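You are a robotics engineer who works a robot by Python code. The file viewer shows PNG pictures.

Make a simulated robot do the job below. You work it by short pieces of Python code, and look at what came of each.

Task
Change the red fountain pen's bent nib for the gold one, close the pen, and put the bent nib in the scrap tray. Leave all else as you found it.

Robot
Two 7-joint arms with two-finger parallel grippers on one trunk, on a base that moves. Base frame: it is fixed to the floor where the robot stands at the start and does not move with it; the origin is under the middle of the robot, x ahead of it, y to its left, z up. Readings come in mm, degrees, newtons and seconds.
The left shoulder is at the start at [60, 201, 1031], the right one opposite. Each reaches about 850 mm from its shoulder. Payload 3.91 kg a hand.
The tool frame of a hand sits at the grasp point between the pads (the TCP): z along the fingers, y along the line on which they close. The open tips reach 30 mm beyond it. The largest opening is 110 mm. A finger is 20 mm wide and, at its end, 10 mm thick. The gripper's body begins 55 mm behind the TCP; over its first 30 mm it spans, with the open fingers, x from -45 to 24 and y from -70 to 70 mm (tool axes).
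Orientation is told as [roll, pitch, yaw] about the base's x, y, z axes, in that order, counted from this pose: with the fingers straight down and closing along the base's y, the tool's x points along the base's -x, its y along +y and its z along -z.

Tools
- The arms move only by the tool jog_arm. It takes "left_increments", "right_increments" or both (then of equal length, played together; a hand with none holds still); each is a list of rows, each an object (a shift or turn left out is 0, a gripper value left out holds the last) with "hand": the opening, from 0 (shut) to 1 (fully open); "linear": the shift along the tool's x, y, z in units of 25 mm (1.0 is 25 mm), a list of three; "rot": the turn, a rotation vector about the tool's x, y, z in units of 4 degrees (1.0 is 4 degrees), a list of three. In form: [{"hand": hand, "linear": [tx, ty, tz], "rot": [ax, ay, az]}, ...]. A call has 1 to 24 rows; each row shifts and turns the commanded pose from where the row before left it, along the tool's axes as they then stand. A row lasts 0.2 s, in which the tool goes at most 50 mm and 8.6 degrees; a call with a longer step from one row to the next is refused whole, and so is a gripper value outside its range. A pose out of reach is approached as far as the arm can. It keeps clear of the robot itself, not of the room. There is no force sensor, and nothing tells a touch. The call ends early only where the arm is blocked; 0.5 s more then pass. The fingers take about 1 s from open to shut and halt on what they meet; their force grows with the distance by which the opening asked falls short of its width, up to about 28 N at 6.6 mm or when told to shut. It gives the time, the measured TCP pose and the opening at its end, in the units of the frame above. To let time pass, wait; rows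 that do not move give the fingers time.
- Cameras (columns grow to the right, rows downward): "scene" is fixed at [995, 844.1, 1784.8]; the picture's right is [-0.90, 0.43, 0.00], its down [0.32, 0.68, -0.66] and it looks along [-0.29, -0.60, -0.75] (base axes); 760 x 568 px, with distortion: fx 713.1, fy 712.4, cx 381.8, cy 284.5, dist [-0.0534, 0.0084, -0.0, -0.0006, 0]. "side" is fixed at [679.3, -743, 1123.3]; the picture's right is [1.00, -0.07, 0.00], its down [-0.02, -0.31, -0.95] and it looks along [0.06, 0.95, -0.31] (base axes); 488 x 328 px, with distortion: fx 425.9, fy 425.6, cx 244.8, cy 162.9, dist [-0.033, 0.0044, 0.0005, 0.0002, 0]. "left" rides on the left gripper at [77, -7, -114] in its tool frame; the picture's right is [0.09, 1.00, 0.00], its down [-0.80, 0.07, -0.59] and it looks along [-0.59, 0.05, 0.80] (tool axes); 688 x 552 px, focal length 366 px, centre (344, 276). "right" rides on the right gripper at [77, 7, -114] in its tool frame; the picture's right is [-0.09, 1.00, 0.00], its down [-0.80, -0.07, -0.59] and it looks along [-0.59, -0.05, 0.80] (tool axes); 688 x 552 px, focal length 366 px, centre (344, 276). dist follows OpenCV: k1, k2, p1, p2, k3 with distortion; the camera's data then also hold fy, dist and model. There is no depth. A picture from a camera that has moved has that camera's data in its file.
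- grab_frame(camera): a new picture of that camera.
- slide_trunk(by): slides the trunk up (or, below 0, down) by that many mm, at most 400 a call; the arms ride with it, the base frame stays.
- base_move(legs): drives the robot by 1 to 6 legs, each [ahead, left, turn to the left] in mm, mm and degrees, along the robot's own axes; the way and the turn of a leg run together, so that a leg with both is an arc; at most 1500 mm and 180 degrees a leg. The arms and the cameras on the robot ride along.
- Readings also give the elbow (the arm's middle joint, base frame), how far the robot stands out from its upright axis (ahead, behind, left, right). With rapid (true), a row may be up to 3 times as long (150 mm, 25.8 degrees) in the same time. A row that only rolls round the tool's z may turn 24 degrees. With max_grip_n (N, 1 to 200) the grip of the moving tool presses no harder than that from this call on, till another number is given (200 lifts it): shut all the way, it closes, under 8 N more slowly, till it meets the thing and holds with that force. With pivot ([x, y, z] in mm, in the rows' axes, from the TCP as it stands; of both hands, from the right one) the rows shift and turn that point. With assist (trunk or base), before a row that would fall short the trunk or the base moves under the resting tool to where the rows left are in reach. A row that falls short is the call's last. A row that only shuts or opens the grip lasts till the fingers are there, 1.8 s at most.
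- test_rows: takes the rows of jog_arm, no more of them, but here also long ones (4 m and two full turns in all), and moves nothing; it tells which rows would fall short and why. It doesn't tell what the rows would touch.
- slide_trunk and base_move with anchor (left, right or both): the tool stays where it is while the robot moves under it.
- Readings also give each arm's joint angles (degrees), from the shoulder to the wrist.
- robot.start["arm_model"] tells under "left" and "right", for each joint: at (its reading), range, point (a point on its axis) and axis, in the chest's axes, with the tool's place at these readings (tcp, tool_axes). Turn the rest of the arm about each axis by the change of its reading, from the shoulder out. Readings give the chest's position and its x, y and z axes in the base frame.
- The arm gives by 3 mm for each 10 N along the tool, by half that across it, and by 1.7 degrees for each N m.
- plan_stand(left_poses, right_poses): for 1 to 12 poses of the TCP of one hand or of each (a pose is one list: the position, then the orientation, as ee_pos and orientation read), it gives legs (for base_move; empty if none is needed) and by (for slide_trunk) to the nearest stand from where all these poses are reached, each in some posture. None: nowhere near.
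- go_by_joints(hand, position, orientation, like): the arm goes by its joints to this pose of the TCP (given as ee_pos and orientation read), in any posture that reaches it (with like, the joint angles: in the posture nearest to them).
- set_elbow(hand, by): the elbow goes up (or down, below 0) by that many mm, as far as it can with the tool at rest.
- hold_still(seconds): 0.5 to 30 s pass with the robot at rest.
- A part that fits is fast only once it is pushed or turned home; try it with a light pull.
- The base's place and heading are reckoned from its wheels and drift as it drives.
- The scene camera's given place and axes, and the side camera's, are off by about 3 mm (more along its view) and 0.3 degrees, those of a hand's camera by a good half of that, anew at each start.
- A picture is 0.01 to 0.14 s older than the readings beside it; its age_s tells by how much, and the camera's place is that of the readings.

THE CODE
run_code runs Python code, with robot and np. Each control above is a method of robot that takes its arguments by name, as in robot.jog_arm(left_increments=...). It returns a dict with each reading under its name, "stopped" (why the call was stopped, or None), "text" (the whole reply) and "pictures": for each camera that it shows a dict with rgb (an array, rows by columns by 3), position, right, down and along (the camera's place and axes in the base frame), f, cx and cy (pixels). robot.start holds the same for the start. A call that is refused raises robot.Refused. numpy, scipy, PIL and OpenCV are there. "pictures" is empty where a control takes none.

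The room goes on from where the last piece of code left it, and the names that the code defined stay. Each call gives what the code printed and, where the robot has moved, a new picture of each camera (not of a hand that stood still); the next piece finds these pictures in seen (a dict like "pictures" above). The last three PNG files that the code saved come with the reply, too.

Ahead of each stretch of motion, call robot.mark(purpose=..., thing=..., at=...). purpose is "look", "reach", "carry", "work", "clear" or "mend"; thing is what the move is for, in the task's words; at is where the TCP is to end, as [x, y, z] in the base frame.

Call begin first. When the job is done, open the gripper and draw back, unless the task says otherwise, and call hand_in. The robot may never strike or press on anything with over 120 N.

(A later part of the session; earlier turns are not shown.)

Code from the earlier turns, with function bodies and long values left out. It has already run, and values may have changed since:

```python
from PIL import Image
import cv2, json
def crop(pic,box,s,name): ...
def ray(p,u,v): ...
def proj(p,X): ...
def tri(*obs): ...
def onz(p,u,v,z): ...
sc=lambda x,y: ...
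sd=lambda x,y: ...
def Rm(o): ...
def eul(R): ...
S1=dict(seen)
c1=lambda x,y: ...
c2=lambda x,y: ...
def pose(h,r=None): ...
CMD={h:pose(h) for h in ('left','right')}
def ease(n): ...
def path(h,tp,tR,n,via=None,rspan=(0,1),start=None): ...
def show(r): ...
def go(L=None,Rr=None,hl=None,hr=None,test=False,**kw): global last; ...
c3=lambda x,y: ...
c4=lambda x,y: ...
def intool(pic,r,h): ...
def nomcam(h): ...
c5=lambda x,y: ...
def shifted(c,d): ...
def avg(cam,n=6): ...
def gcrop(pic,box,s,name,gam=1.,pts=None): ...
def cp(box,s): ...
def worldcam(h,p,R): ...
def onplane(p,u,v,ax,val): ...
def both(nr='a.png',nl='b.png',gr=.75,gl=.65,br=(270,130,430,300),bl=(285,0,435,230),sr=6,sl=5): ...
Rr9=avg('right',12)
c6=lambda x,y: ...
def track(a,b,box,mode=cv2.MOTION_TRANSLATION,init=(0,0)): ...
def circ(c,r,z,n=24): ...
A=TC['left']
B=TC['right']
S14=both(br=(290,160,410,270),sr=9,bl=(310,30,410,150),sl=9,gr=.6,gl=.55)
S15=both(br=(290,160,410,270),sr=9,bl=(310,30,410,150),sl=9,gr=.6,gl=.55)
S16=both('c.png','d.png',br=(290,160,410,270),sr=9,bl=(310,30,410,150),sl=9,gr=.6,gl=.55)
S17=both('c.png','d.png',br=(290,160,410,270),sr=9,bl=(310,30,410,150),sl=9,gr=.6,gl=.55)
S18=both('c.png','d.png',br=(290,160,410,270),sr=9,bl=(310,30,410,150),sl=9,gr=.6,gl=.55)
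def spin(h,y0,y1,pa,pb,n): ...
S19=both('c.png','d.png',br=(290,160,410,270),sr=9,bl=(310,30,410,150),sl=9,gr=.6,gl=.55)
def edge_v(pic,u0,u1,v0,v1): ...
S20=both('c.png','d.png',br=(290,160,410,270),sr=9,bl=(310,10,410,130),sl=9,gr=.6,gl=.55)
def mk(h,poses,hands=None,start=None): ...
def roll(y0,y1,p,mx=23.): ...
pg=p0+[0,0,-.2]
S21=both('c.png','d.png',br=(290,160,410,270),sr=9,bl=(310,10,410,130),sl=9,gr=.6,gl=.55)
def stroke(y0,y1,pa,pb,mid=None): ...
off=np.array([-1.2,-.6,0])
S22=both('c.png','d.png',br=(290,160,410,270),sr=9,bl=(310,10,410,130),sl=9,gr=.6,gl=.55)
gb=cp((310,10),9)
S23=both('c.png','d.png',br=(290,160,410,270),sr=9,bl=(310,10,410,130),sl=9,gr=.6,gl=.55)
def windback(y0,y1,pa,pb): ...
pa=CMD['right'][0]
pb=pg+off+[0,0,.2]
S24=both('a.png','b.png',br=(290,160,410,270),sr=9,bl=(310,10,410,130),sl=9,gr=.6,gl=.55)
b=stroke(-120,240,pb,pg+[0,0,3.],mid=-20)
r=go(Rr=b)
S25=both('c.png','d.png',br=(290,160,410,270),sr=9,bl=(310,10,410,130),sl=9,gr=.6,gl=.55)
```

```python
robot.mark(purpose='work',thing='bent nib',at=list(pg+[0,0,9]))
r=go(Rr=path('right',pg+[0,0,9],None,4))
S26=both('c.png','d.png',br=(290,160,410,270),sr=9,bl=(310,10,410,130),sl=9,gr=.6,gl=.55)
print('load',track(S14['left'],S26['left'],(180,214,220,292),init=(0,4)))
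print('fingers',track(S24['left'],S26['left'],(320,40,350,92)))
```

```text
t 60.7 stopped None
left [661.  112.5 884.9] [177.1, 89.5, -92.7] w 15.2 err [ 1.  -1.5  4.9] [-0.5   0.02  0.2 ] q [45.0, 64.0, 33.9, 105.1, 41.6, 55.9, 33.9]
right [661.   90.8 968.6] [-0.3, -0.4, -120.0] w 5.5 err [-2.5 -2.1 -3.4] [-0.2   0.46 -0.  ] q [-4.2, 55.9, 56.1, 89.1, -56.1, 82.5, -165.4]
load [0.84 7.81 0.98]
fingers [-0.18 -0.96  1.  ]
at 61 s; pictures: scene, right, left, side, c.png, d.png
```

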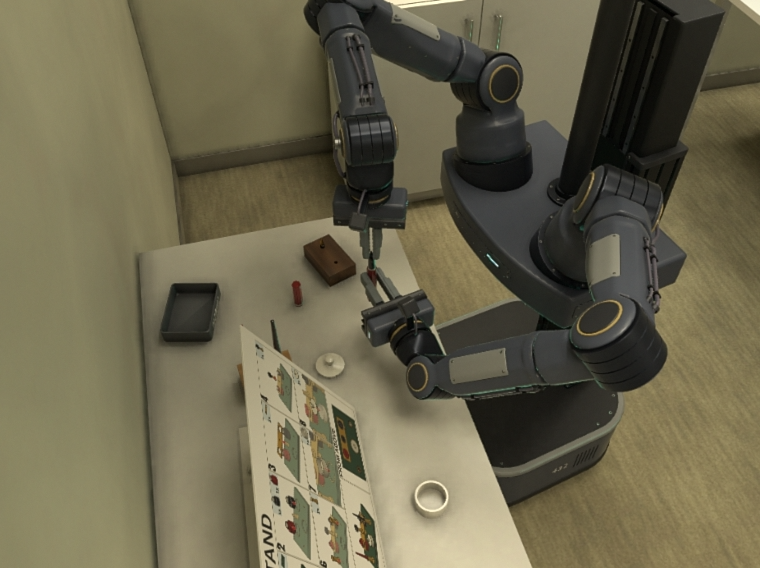

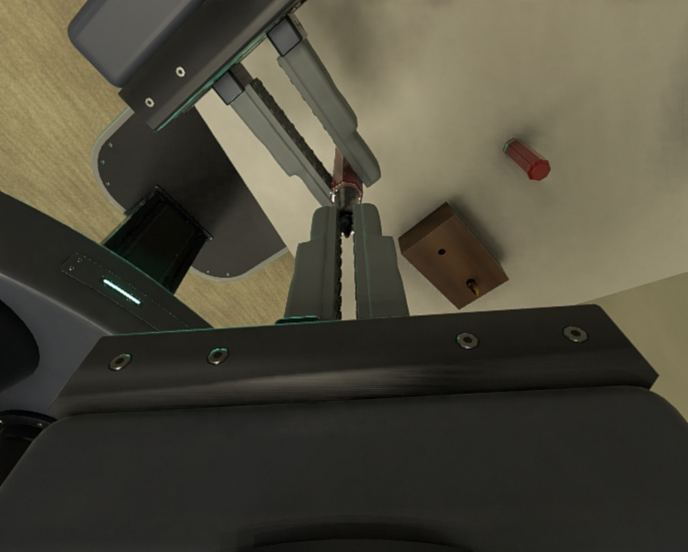

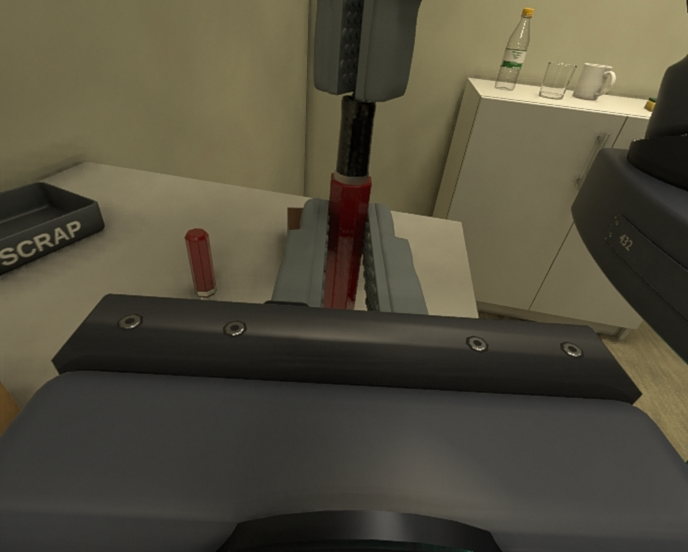

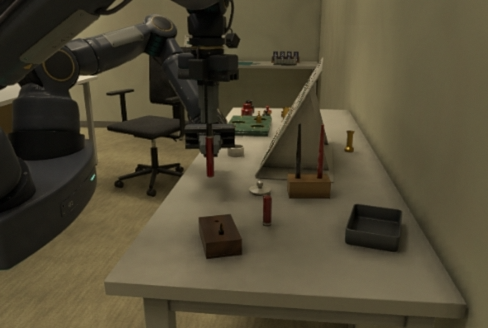

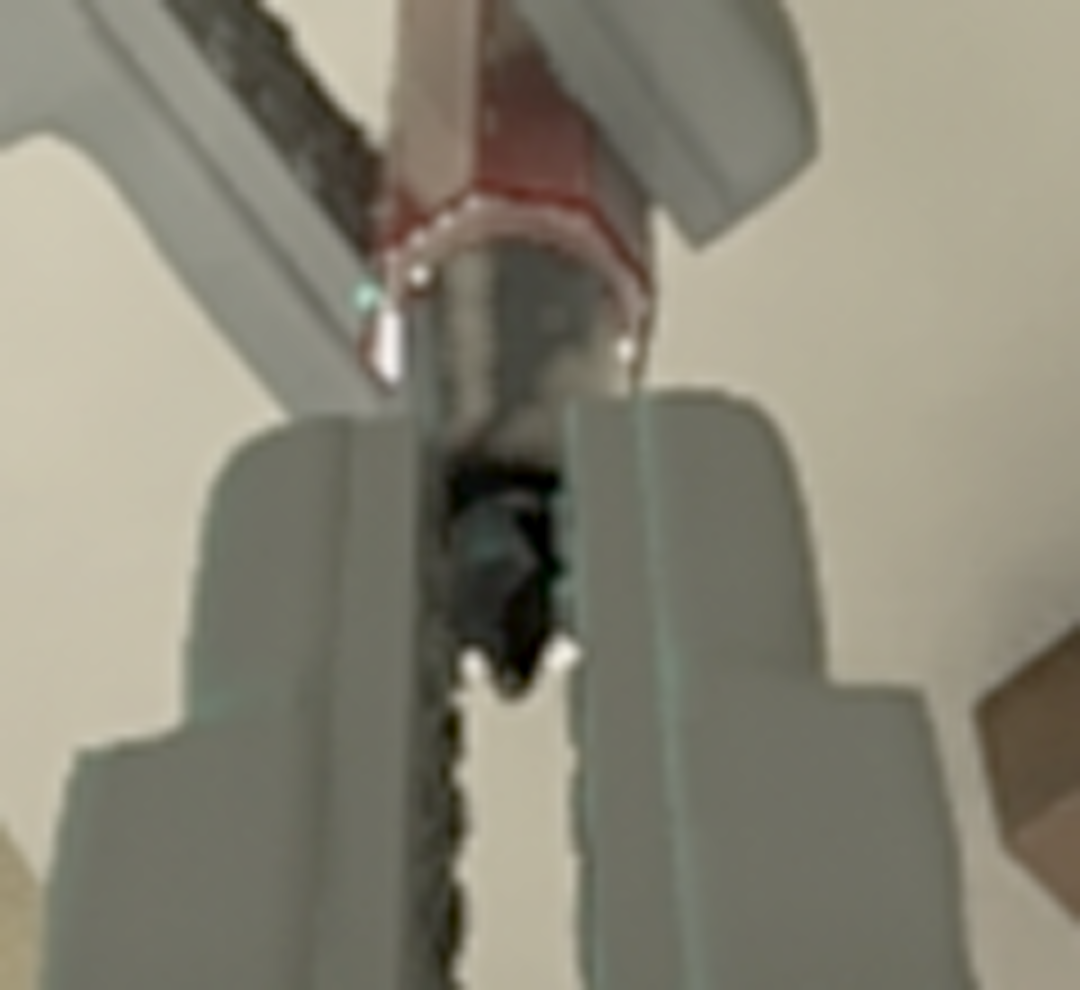

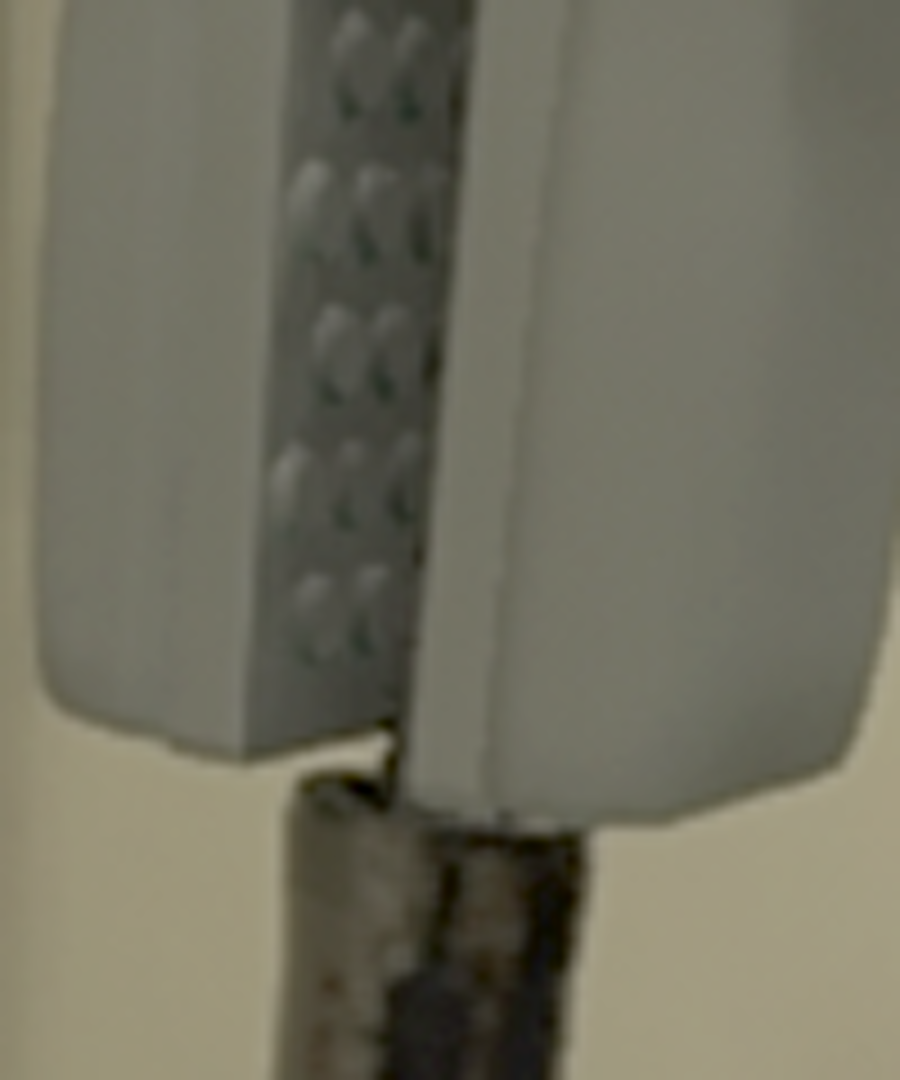

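```python
print('nib in fingers',track(S24['right'],S25['right'],(338,222,356,242)))
robot.mark(purpose='work',thing='bent nib',at=list(pg+[0,0,.5]))
b=path('right',pg+[0,0,.5],None,3)
r=go(Rr=b+[b[-1]],hr=[0,0,0,.17])
S27=both('c.png','d.png',br=(290,160,410,270),sr=9,bl=(310,10,410,130),sl=9,gr=.6,gl=.55)
for S in(S21,S23,S27):print('nib',track(S20['left'],S['left'],(350,46,366,84)),'section',track(S20['left'],S['left'],(338,93,352,125)))
```

```text
nib in fingers [ 0.11 -0.01  1.  ]
t 62.0 stopped None
left [661.9 114.4 880.2] [-5.8, 89.8, 84.3] w 15.2 err [1.9 0.4 0.2] [ 0.2  -0.02  0.1 ] q [44.9, 64.0, 33.5, 105.0, 41.2, 55.5, 33.8]
right [661.6  94.2 964.6] [0.3, -0.1, -120.0] w 18.3 err [-1.9  1.3  1.1] [-0.24 -0.21  0.  ] q [-4.4, 56.0, 55.8, 89.6, -56.7, 81.9, -164.8]
nib [0.21 0.74 0.97] section [ 0.01 -0.49  0.98]
nib [ 0.32 -0.64  0.98] section [-0.09 -0.22  1.  ]
nib [ 0.68 -0.75  0.98] section [-0.05 -0.27  0.99]
at 62 s; pictures: scene, right, left, side, c.png, d.png
```

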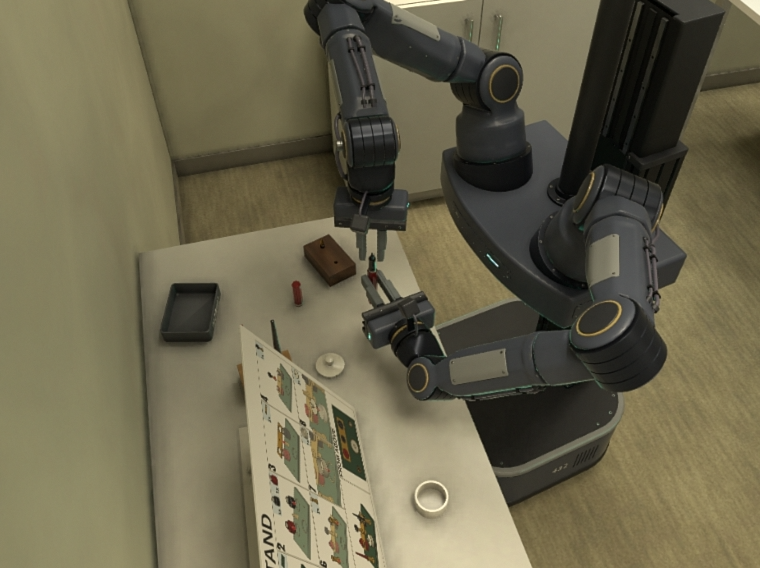

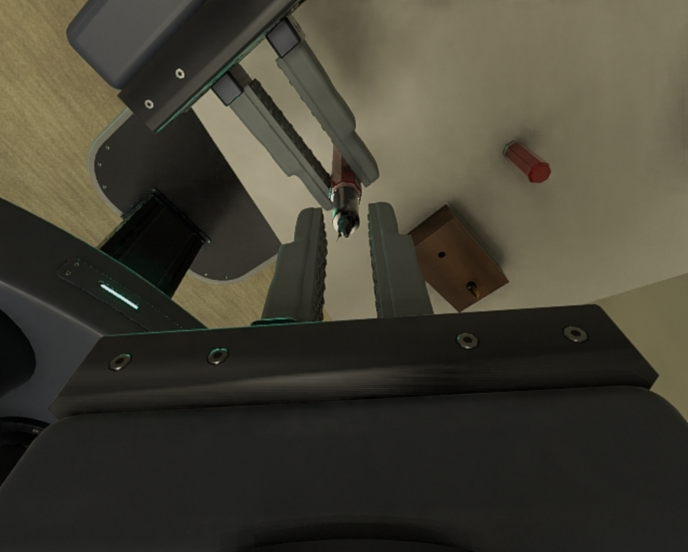

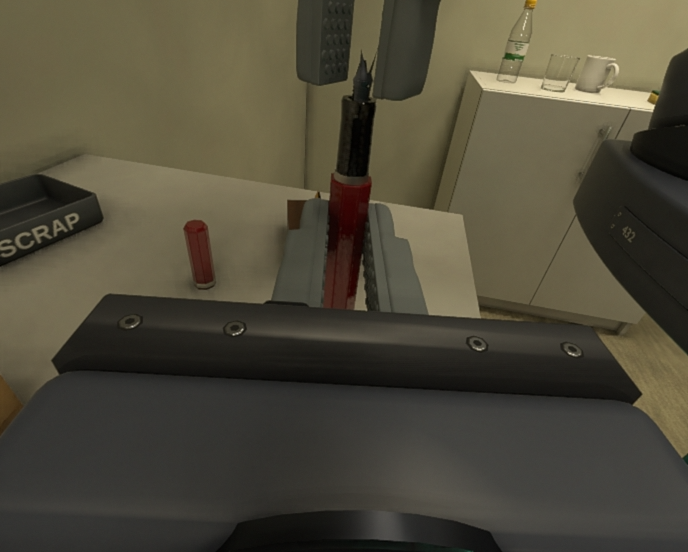

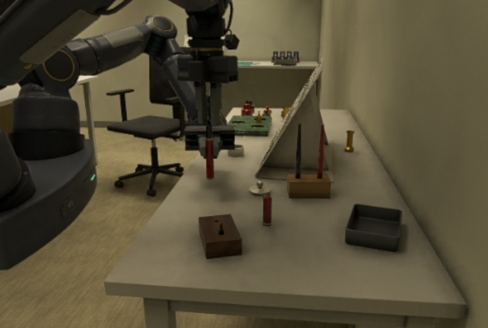

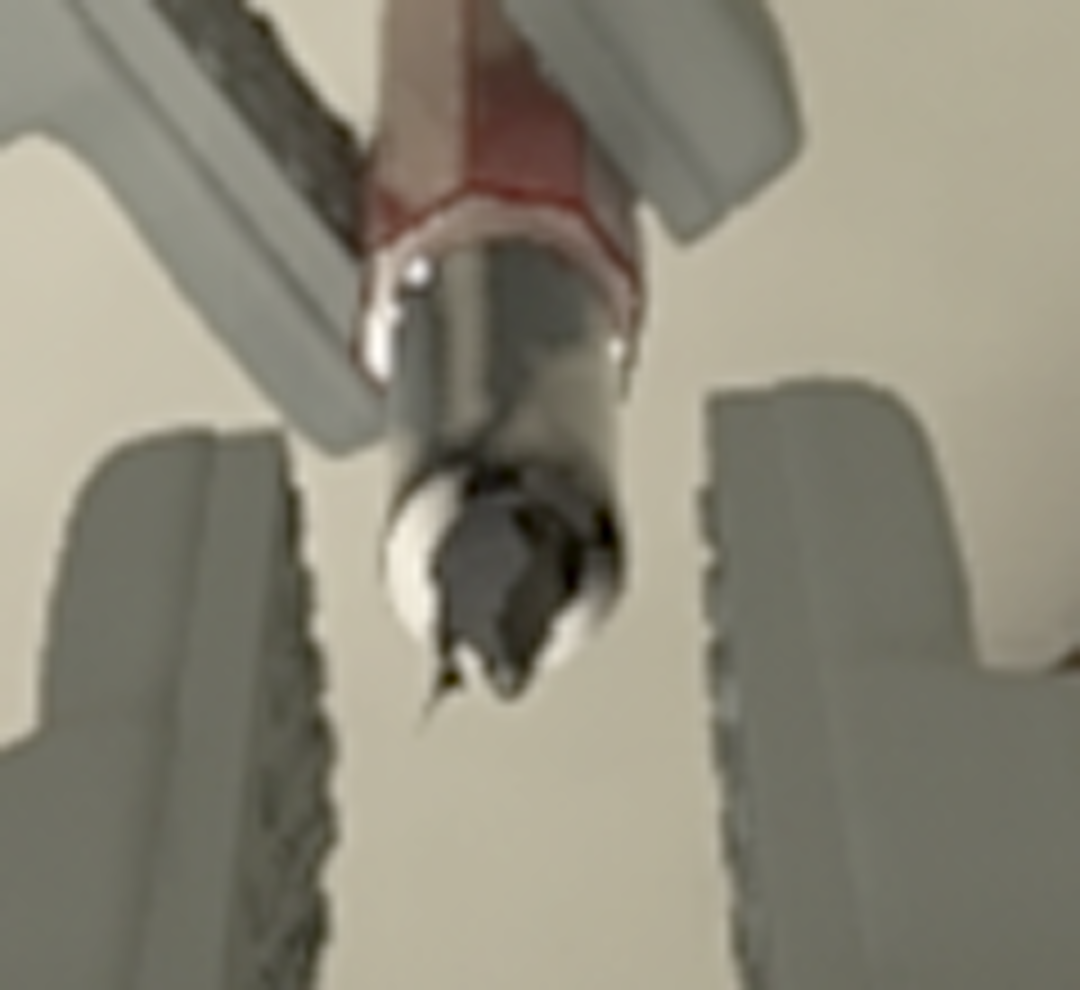

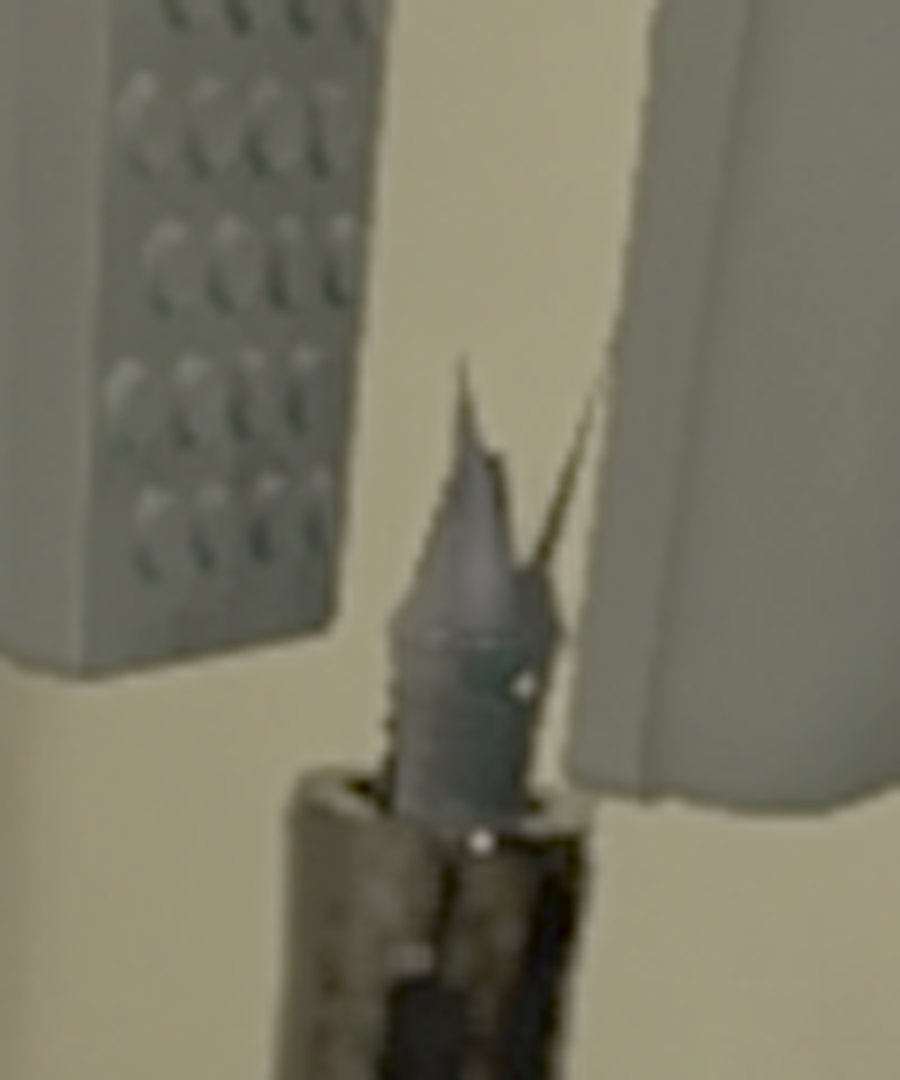

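```python
def ortho(pic,c,z,half=14,res=.05,gam=.55):
    n=int(2*half/res);xs=c[0]+(np.arange(n)-n/2)*res;ys=c[1]+(np.arange(n)-n/2)*res
    X,Y=np.meshgrid(xs,ys[::-1]);uv=proj(pic,np.c_[X.ravel(),Y.ravel(),np.full(X.size,z)])
    a=cv2.remap(pic['rgb'],uv[:,0].reshape(n,n).astype(np.float32),uv[:,1].reshape(n,n).astype(np.float32),cv2.INTER_CUBIC)
    a=((a/255.)**gam*255).astype(np.uint8)
    for k in range(-half,half+1,2):
        for m in range(-half,half+1,2): cv2.circle(a,(int(n/2+k/res),int(n/2-m/res)),1,(0,255,255),-1)
    return a
pics=[S1['right'],S19['right'],S20['right'],S27['right']]
top=np.hstack([ortho(p,(682,-101),789,half=10,res=.06) for p in pics]);bot=np.hstack([ortho(p,(674.3,-51.5),789,half=10,res=.06) for p in pics])
Image.fromarray(np.vstack([top,bot])).save('a.png')
Image.fromarray(ortho(Rr9,(682,-103),789,half=14,res=.03)).save('b.png')
sdp=avg('side',16);gcrop(sdp,(208,212,236,242),30,'c.png',.5)
```

```text
at 62 s; pictures: a.png, b.png, c.png
```

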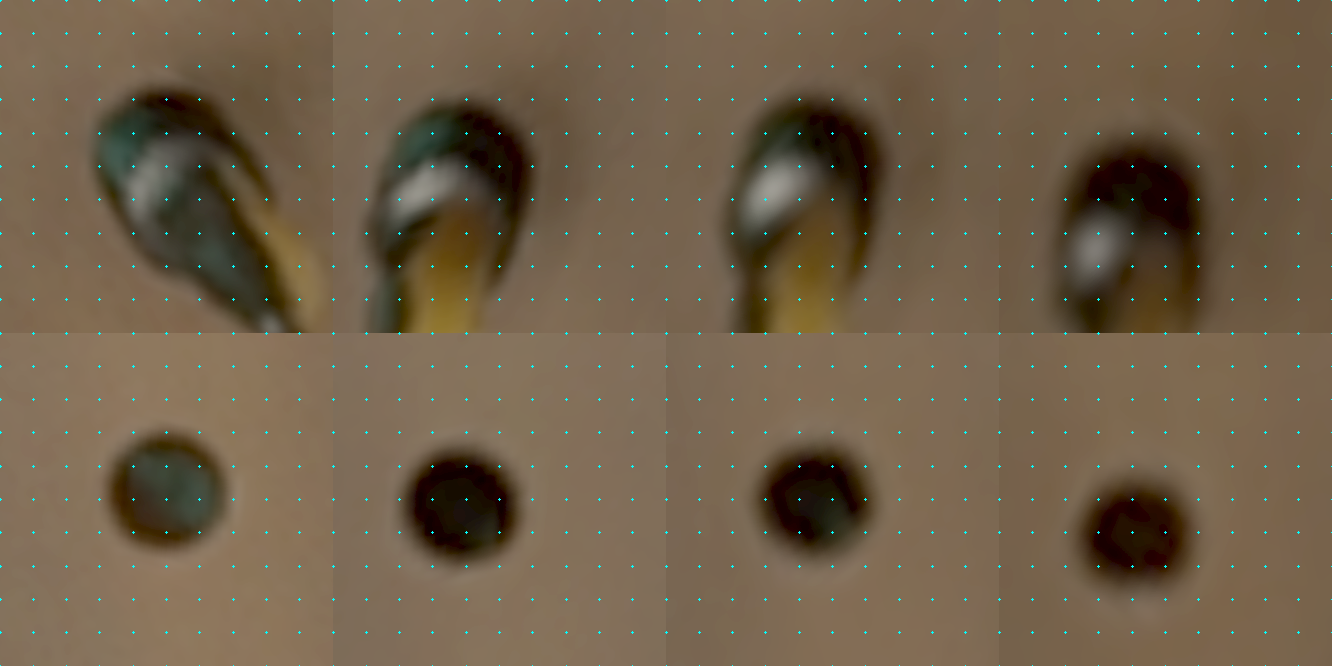

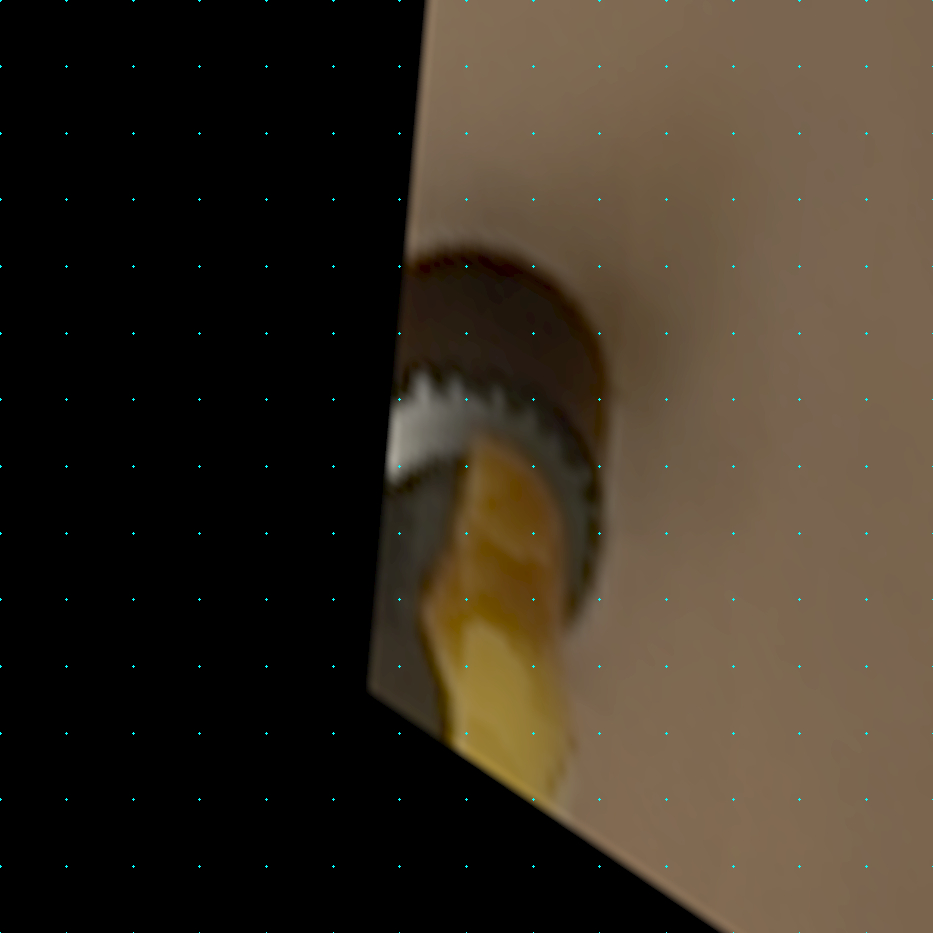

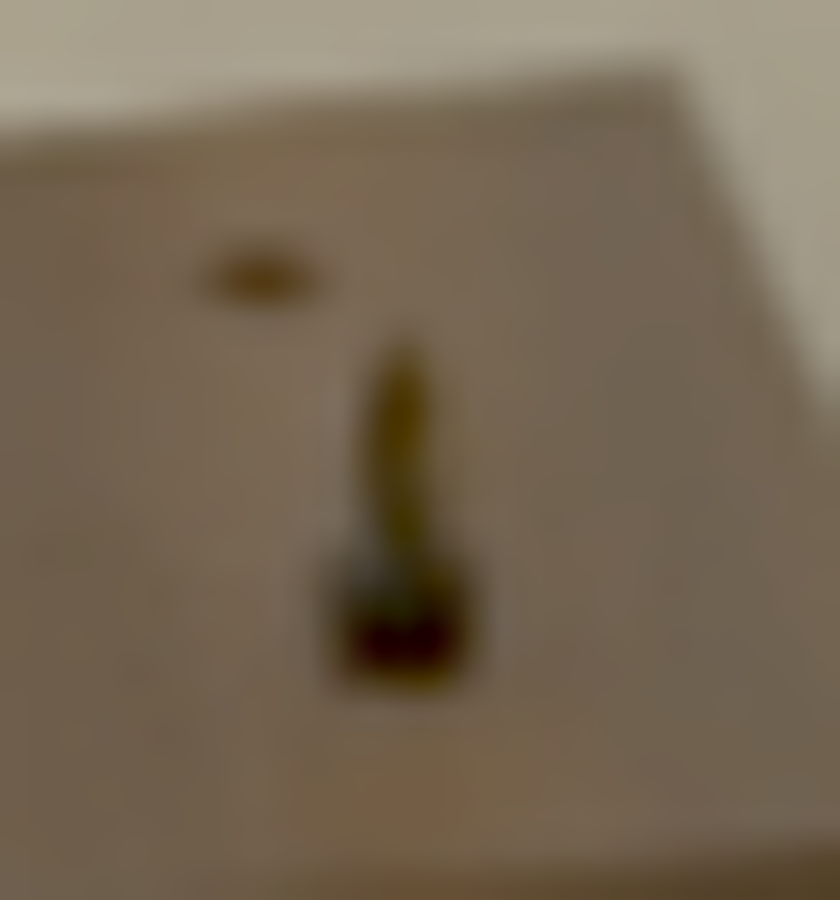

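```python
pa=CMD['right'][0];ps=pg+off+[0,0,-14.7]
robot.mark(purpose='reach',thing='grip section of the pen',at=list(ps))
b=windback(240,-96,pa,pa)
b+=spin('right',-96,-120,pa,ps,4)
r=go(Rr=b,hr=[.19]*len(b))
S28=both('c.png','d.png',br=(290,160,410,270),sr=9,bl=(300,60,420,200),sl=8,gr=.6,gl=.55)
```

```text
t 66.5 stopped None
left [661.9 114.6 880.1] [-8.3, 89.8, 81.9] w 15.2 err [1.9 0.6 0.1] [ 0.2  -0.03  0.2 ] q [44.9, 64.0, 33.5, 105.0, 41.2, 55.5, 33.8]
right [659.6  91.5 950.1] [-0.2, -0.3, -120.0] w 20.6 err [-2.7 -0.8  1.8] [-0.16  0.32 -0.  ] q [-51.1, 44.5, -19.5, 90.9, -3.0, 58.3, 157.4]
at 66 s; pictures: scene, right, side, c.png, d.png
```

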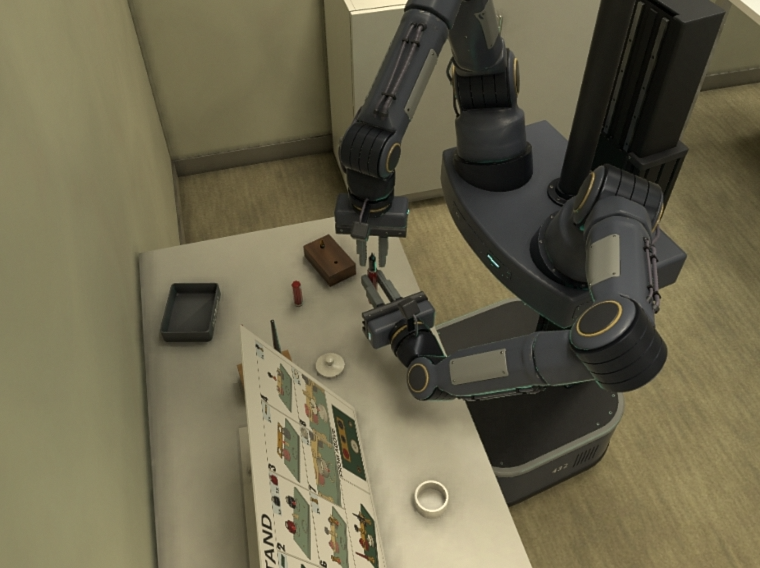

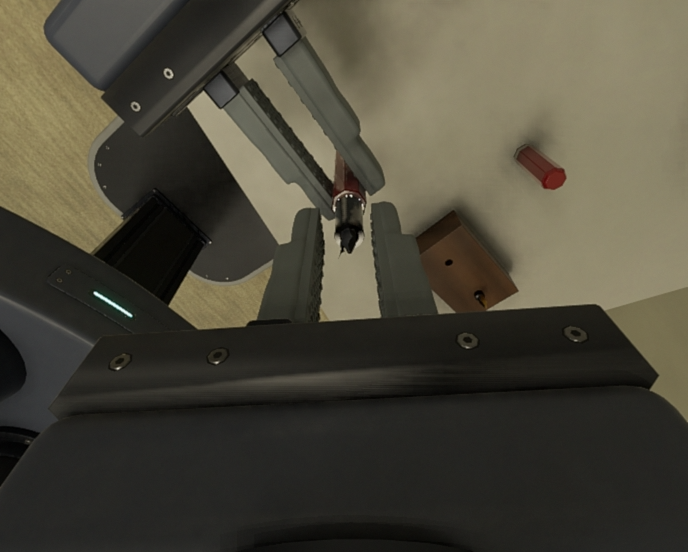

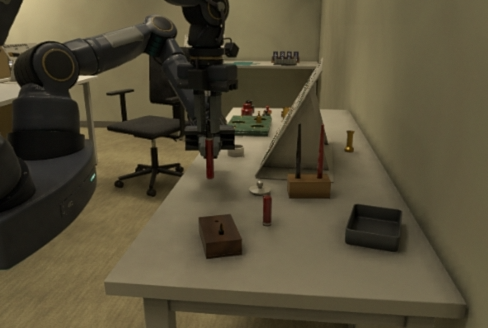

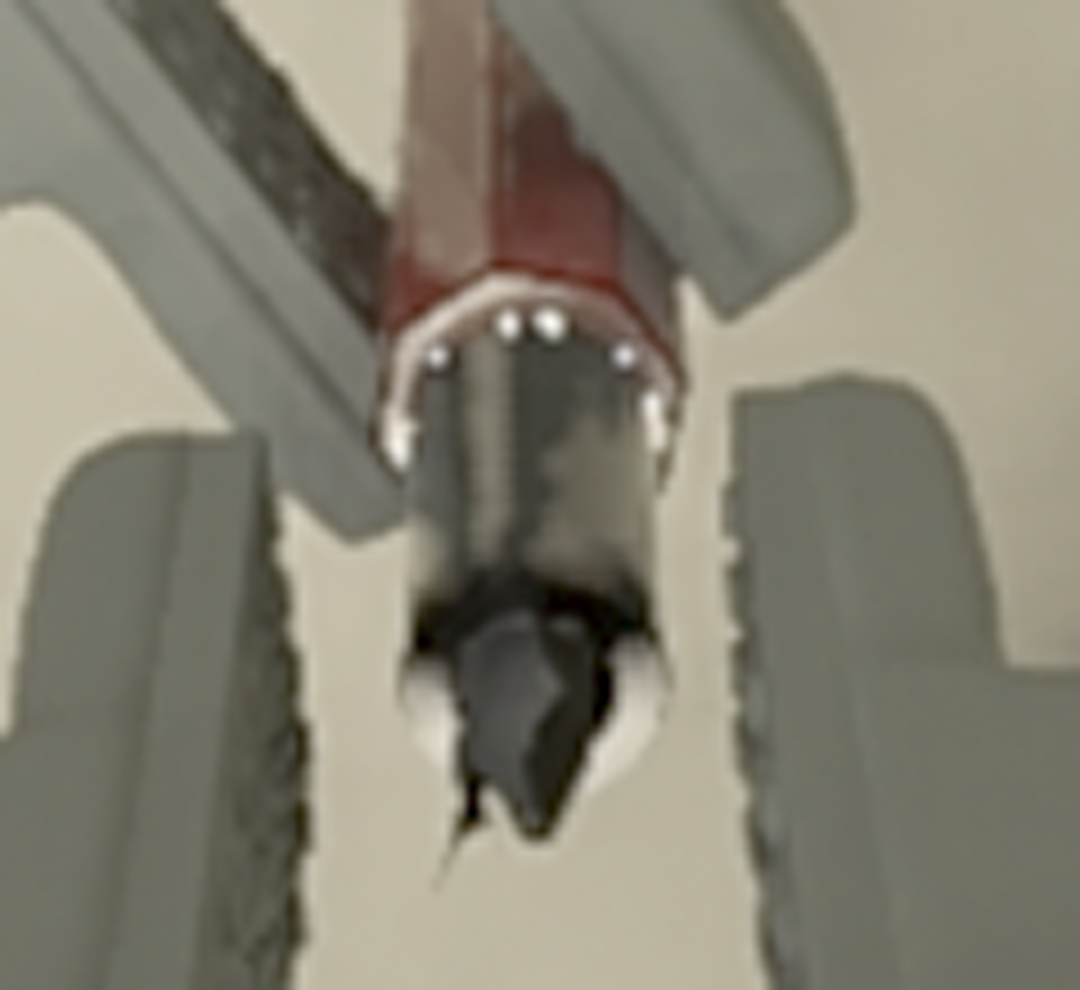

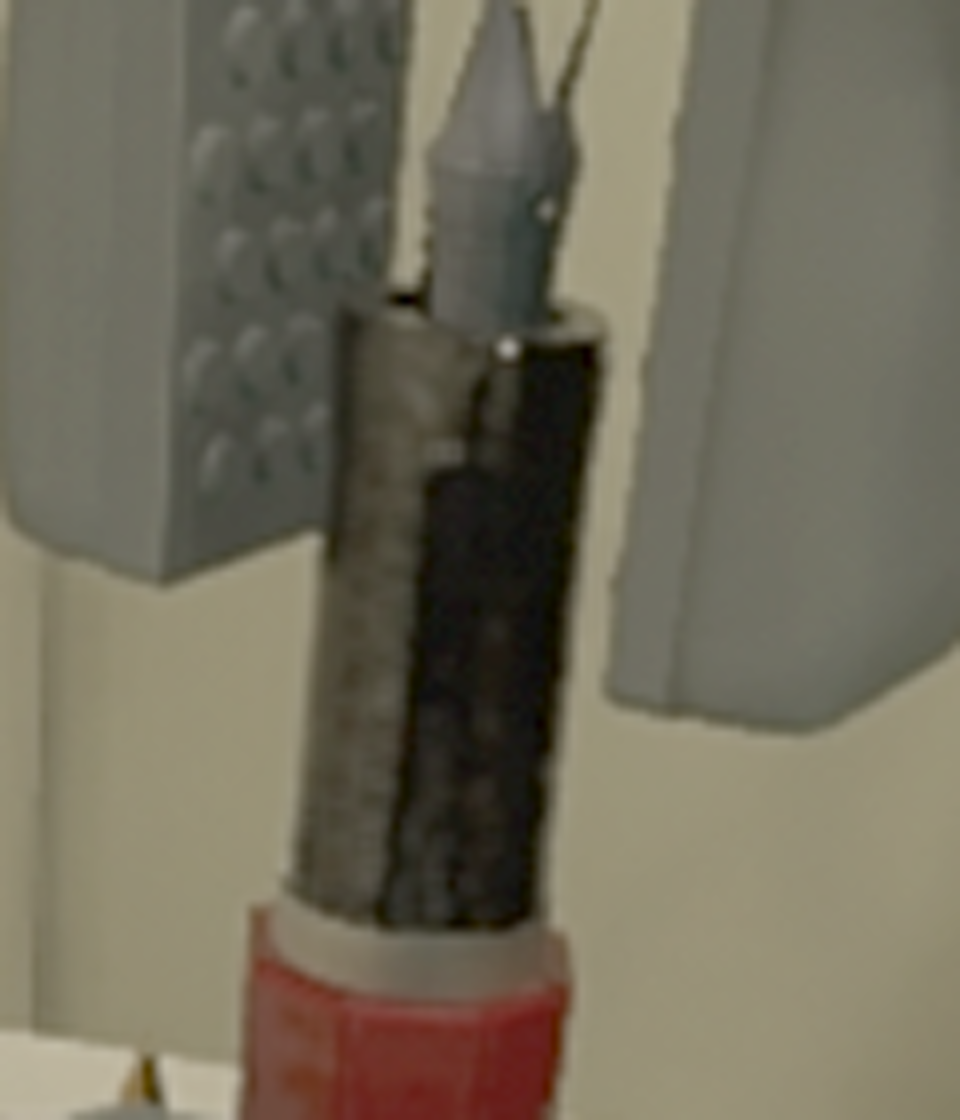

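```python
f=cp((290,160),9);g=cp((300,60),8)
tipx=onz(A,*g(162,585),20.5);print('tips',tipx)
zt=30-(52-tipx[0])
c=(onz(B,*f(399,695),zt)+onz(B,*f(669,688),zt))/2;print('top centre',c)
d=c-np.array([-.4,1.0,c[2]]);dw=Rm([0,0,-120])@d;print(d,dw)
assert np.linalg.norm(d)<2.5
ps2=ps+dw*.8
r=go(Rr=[(ps2,Rm([0,0,-120]))]*2,hr=[.17,0.])
S29=both('a.png','b.png',br=(290,160,410,270),sr=9,bl=(300,60,420,200),sl=8,gr=.6,gl=.55)
robot.mark(purpose='work',thing='grip section of the pen',at=list(ps2+[0,0,1.5]))
b=spin('right',-120,-75,ps2,ps2+[0,0,.7],6)
pe=np.array([pg[0],pg[1],ps2[2]+1.5])
b+=[(b[-1][0],Rm([0,0,y])) for y in (-60,-42,-24,-8)]+[(pe,Rm([0,0,0]))]
r=go(Rr=b)
S30=both('c.png','d.png',br=(290,160,410,270),sr=9,bl=(300,60,420,200),sl=8,gr=.6,gl=.55)
for S in(S29,S30):print('load',track(S14['left'],S['left'],(180,214,220,292)),'barrel',track(S14['left'],S['left'],(334,182,372,200)))
```

```text
tips [ 40.4 -12.2  20.5]
top centre [ 0.15  2.   18.4 ]
[0.55 1.   0.  ] [ 1.1410254  -0.02368603  0.        ]
t 67.6 stopped None
left [662.1 114.5 880.4] [6.9, 89.8, 97.3] w 15.2 err [2.1 0.5 0.4] [0.2  0.02 0.4 ] q [44.9, 64.0, 33.5, 105.0, 41.3, 55.5, 33.9]
right [660.5  91.8 949.8] [0.1, 0.1, -120.0] w 12.2 err [-2.7 -0.5  1.5] [ 0.04 -0.14 -0.  ] q [-51.1, 44.5, -19.5, 91.0, -3.2, 57.9, 157.5]
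t 70.2 stopped None
left [661.8 114.6 880.5] [0.8, 90.0, 91.2] w 15.2 err [1.8 0.6 0.5] [0.  0.  0.4] q [44.9, 64.0, 33.5, 105.0, 41.2, 55.5, 33.8]
right [661.   90.8 950. ] [0.1, 0.1, 0.1] w 12.2 err [-2.5 -2.1  0.2] [0.1 0.1 0.1] q [-31.5, 43.4, 9.3, 90.7, -24.9, 61.8, 53.8]
load [ 0.17 -0.14  1.  ] barrel [-0.24 -0.14  0.97]
load [-0.17  0.46  1.  ] barrel [-0.19 -0.16  0.99]
at 70 s; pictures: scene, right, left, side, b.png, c.png, d.png
```

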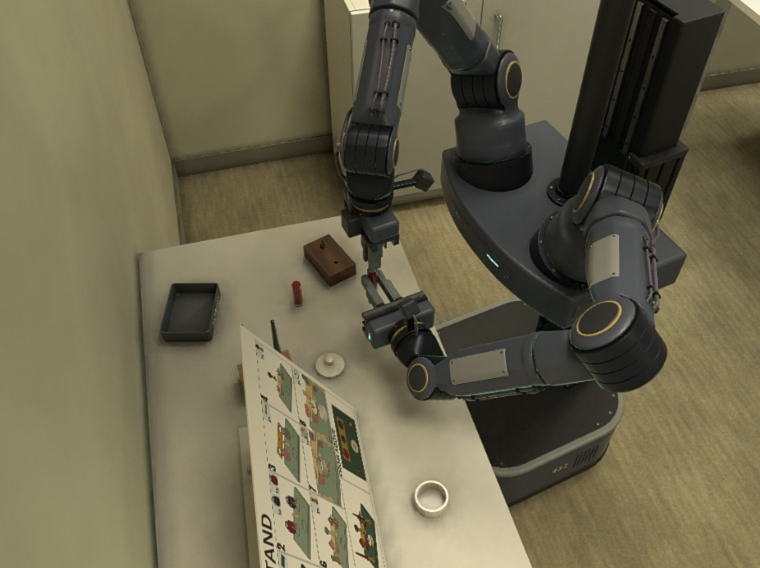

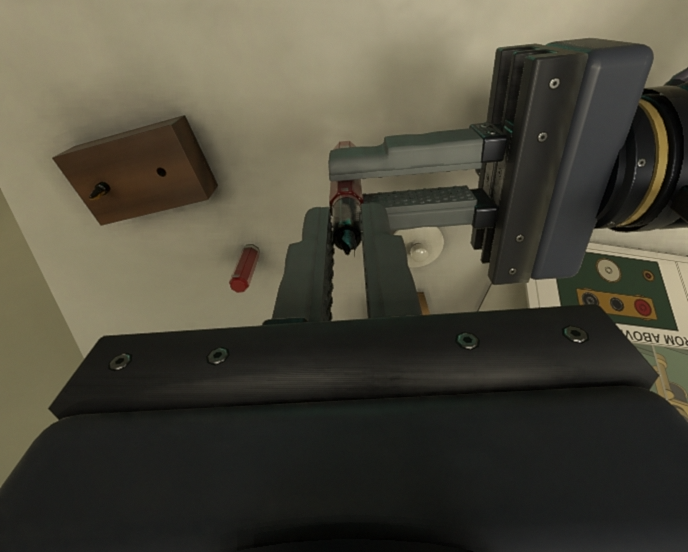

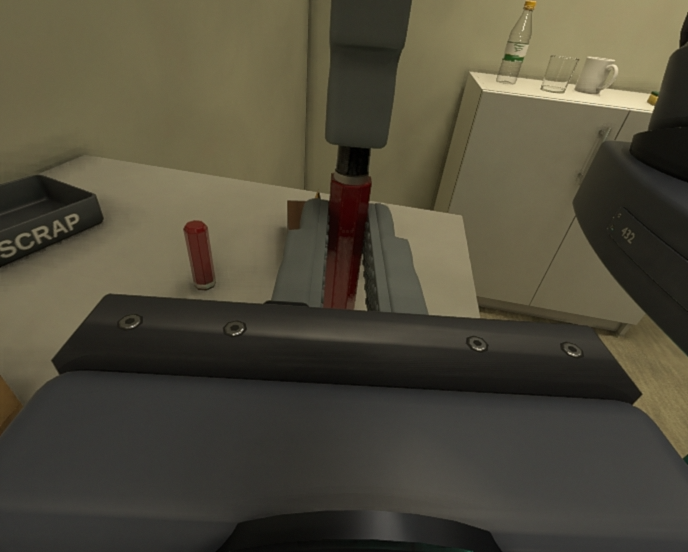

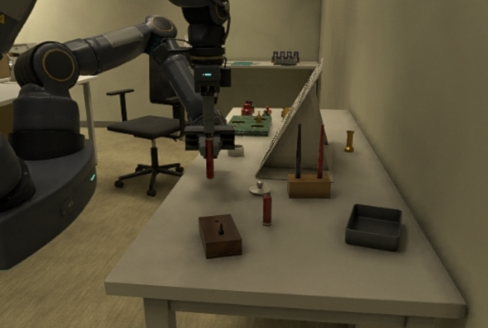

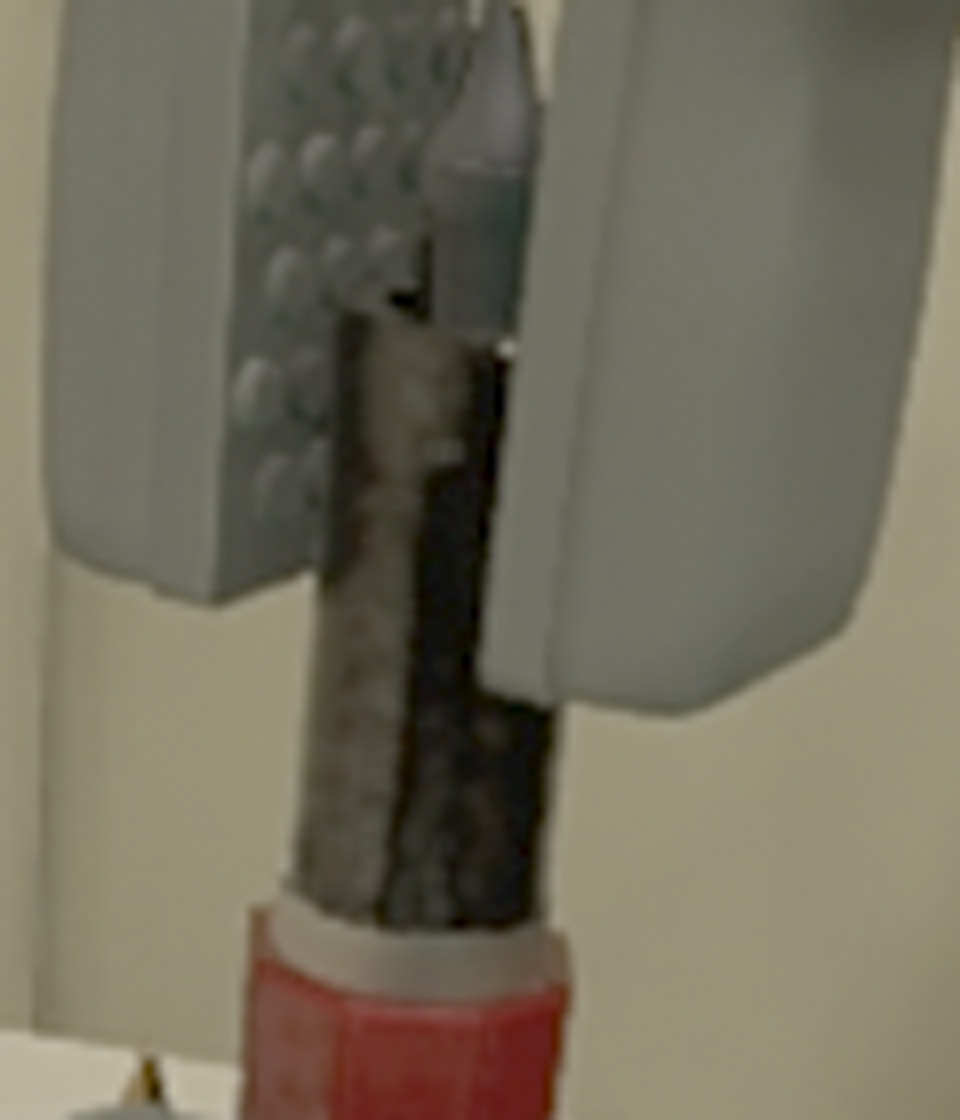

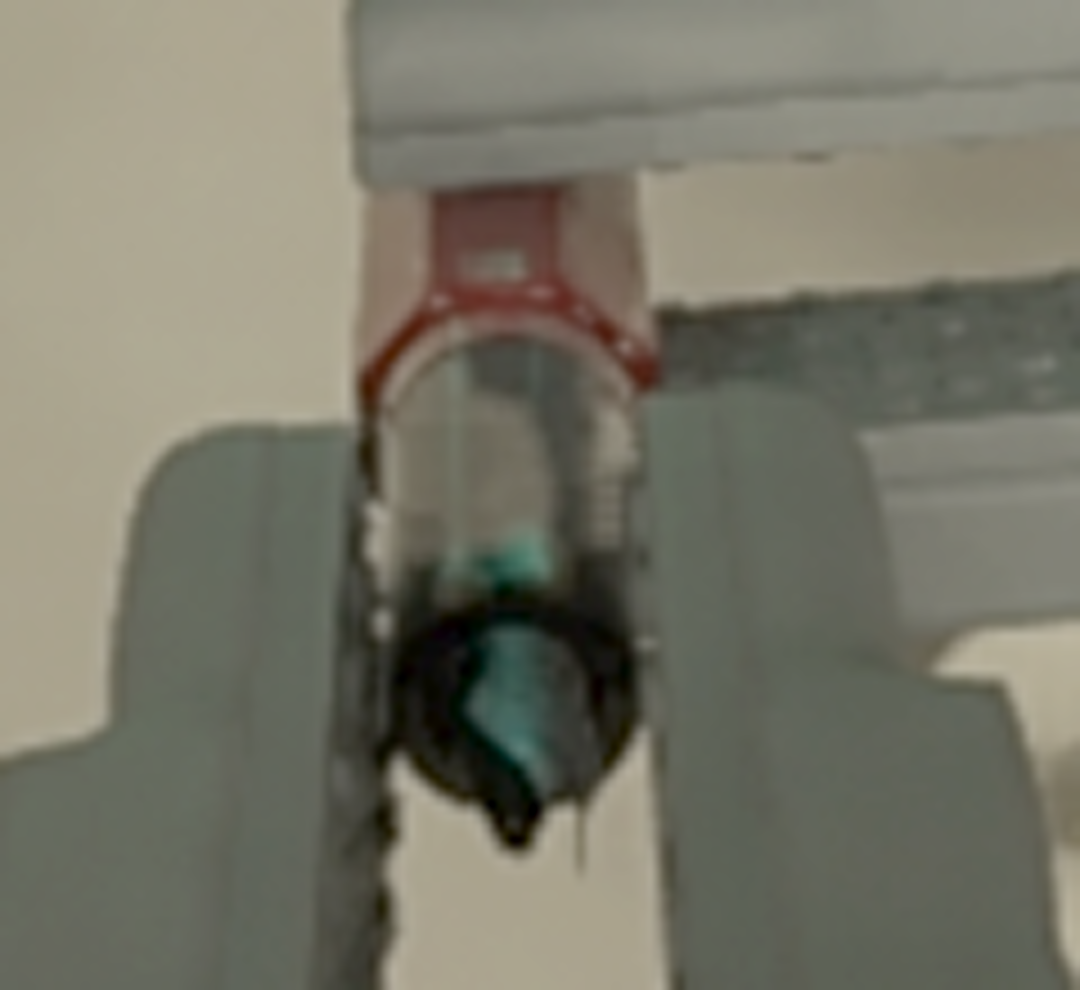

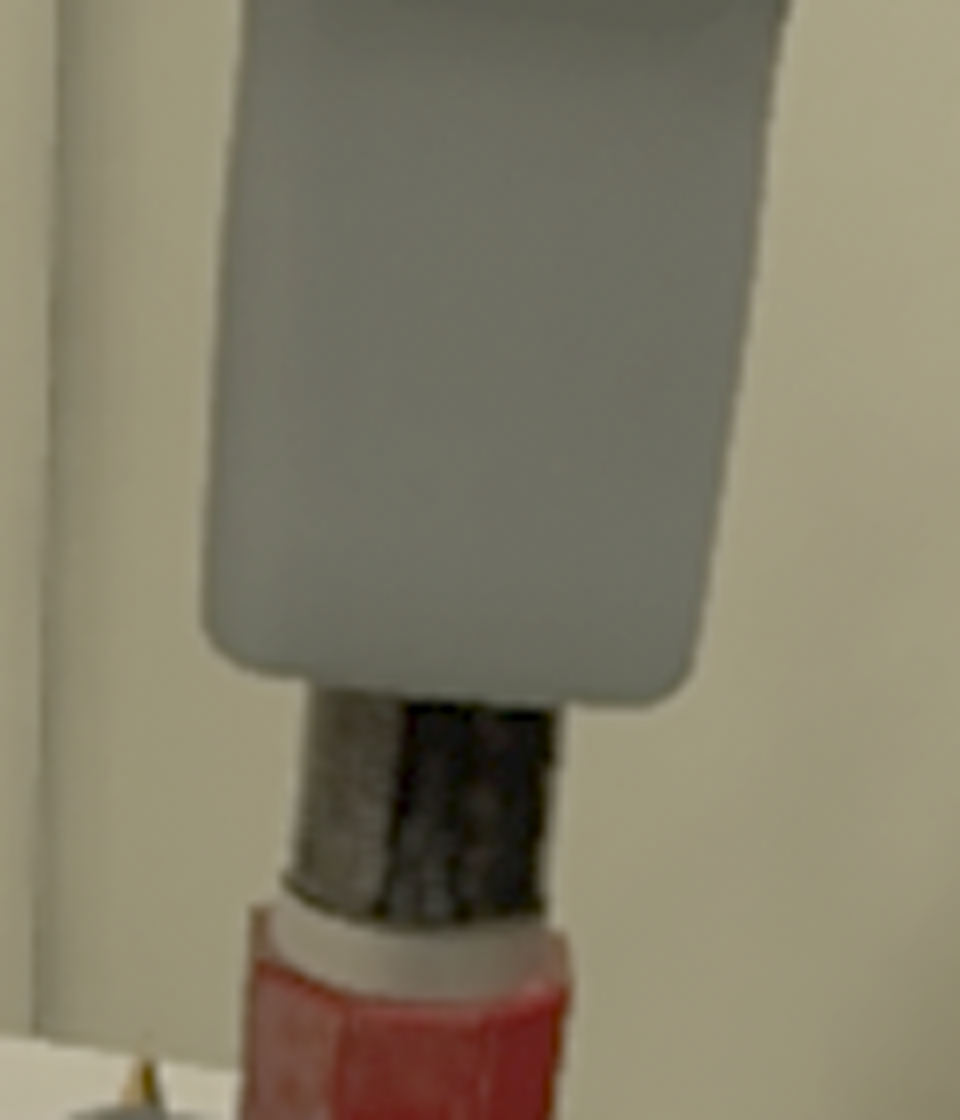

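```python
pf=pe+[0,0,1.5]
robot.mark(purpose='work',thing='grip section of the pen',at=list(pf))
b=stroke(0,240,pe,pf,mid=120)
r=go(Rr=b)
S31=both('c.png','d.png',br=(290,160,410,270),sr=9,bl=(300,60,420,200),sl=8,gr=.6,gl=.55)
print('load',track(S14['left'],S31['left'],(180,214,220,292)),'barrel',track(S14['left'],S31['left'],(334,182,372,200)))
print('fingers',track(S29['left'],S31['left'],(305,90,335,140),init=(0,-3)))
```

```text
t 73.3 stopped None
left [662.2 114.5 880.7] [11.6, 89.9, 101.8] w 15.2 err [2.2 0.5 0.7] [0.1  0.02 0.2 ] q [44.9, 64.0, 33.5, 105.0, 41.3, 55.5, 33.8]
right [659.   92.4 951. ] [-0.1, 0.1, -119.7] w 12.2 err [-4.5 -0.5 -0.3] [0.14 0.04 0.3 ] q [-3.3, 57.4, 55.9, 90.8, -58.3, 80.6, -164.3]
load [0.36 0.26 0.99] barrel [-0.22  0.01  0.98]
fingers [ 0.5  -4.32  0.99]
at 73 s; pictures: scene, right, left, side, c.png, d.png
```

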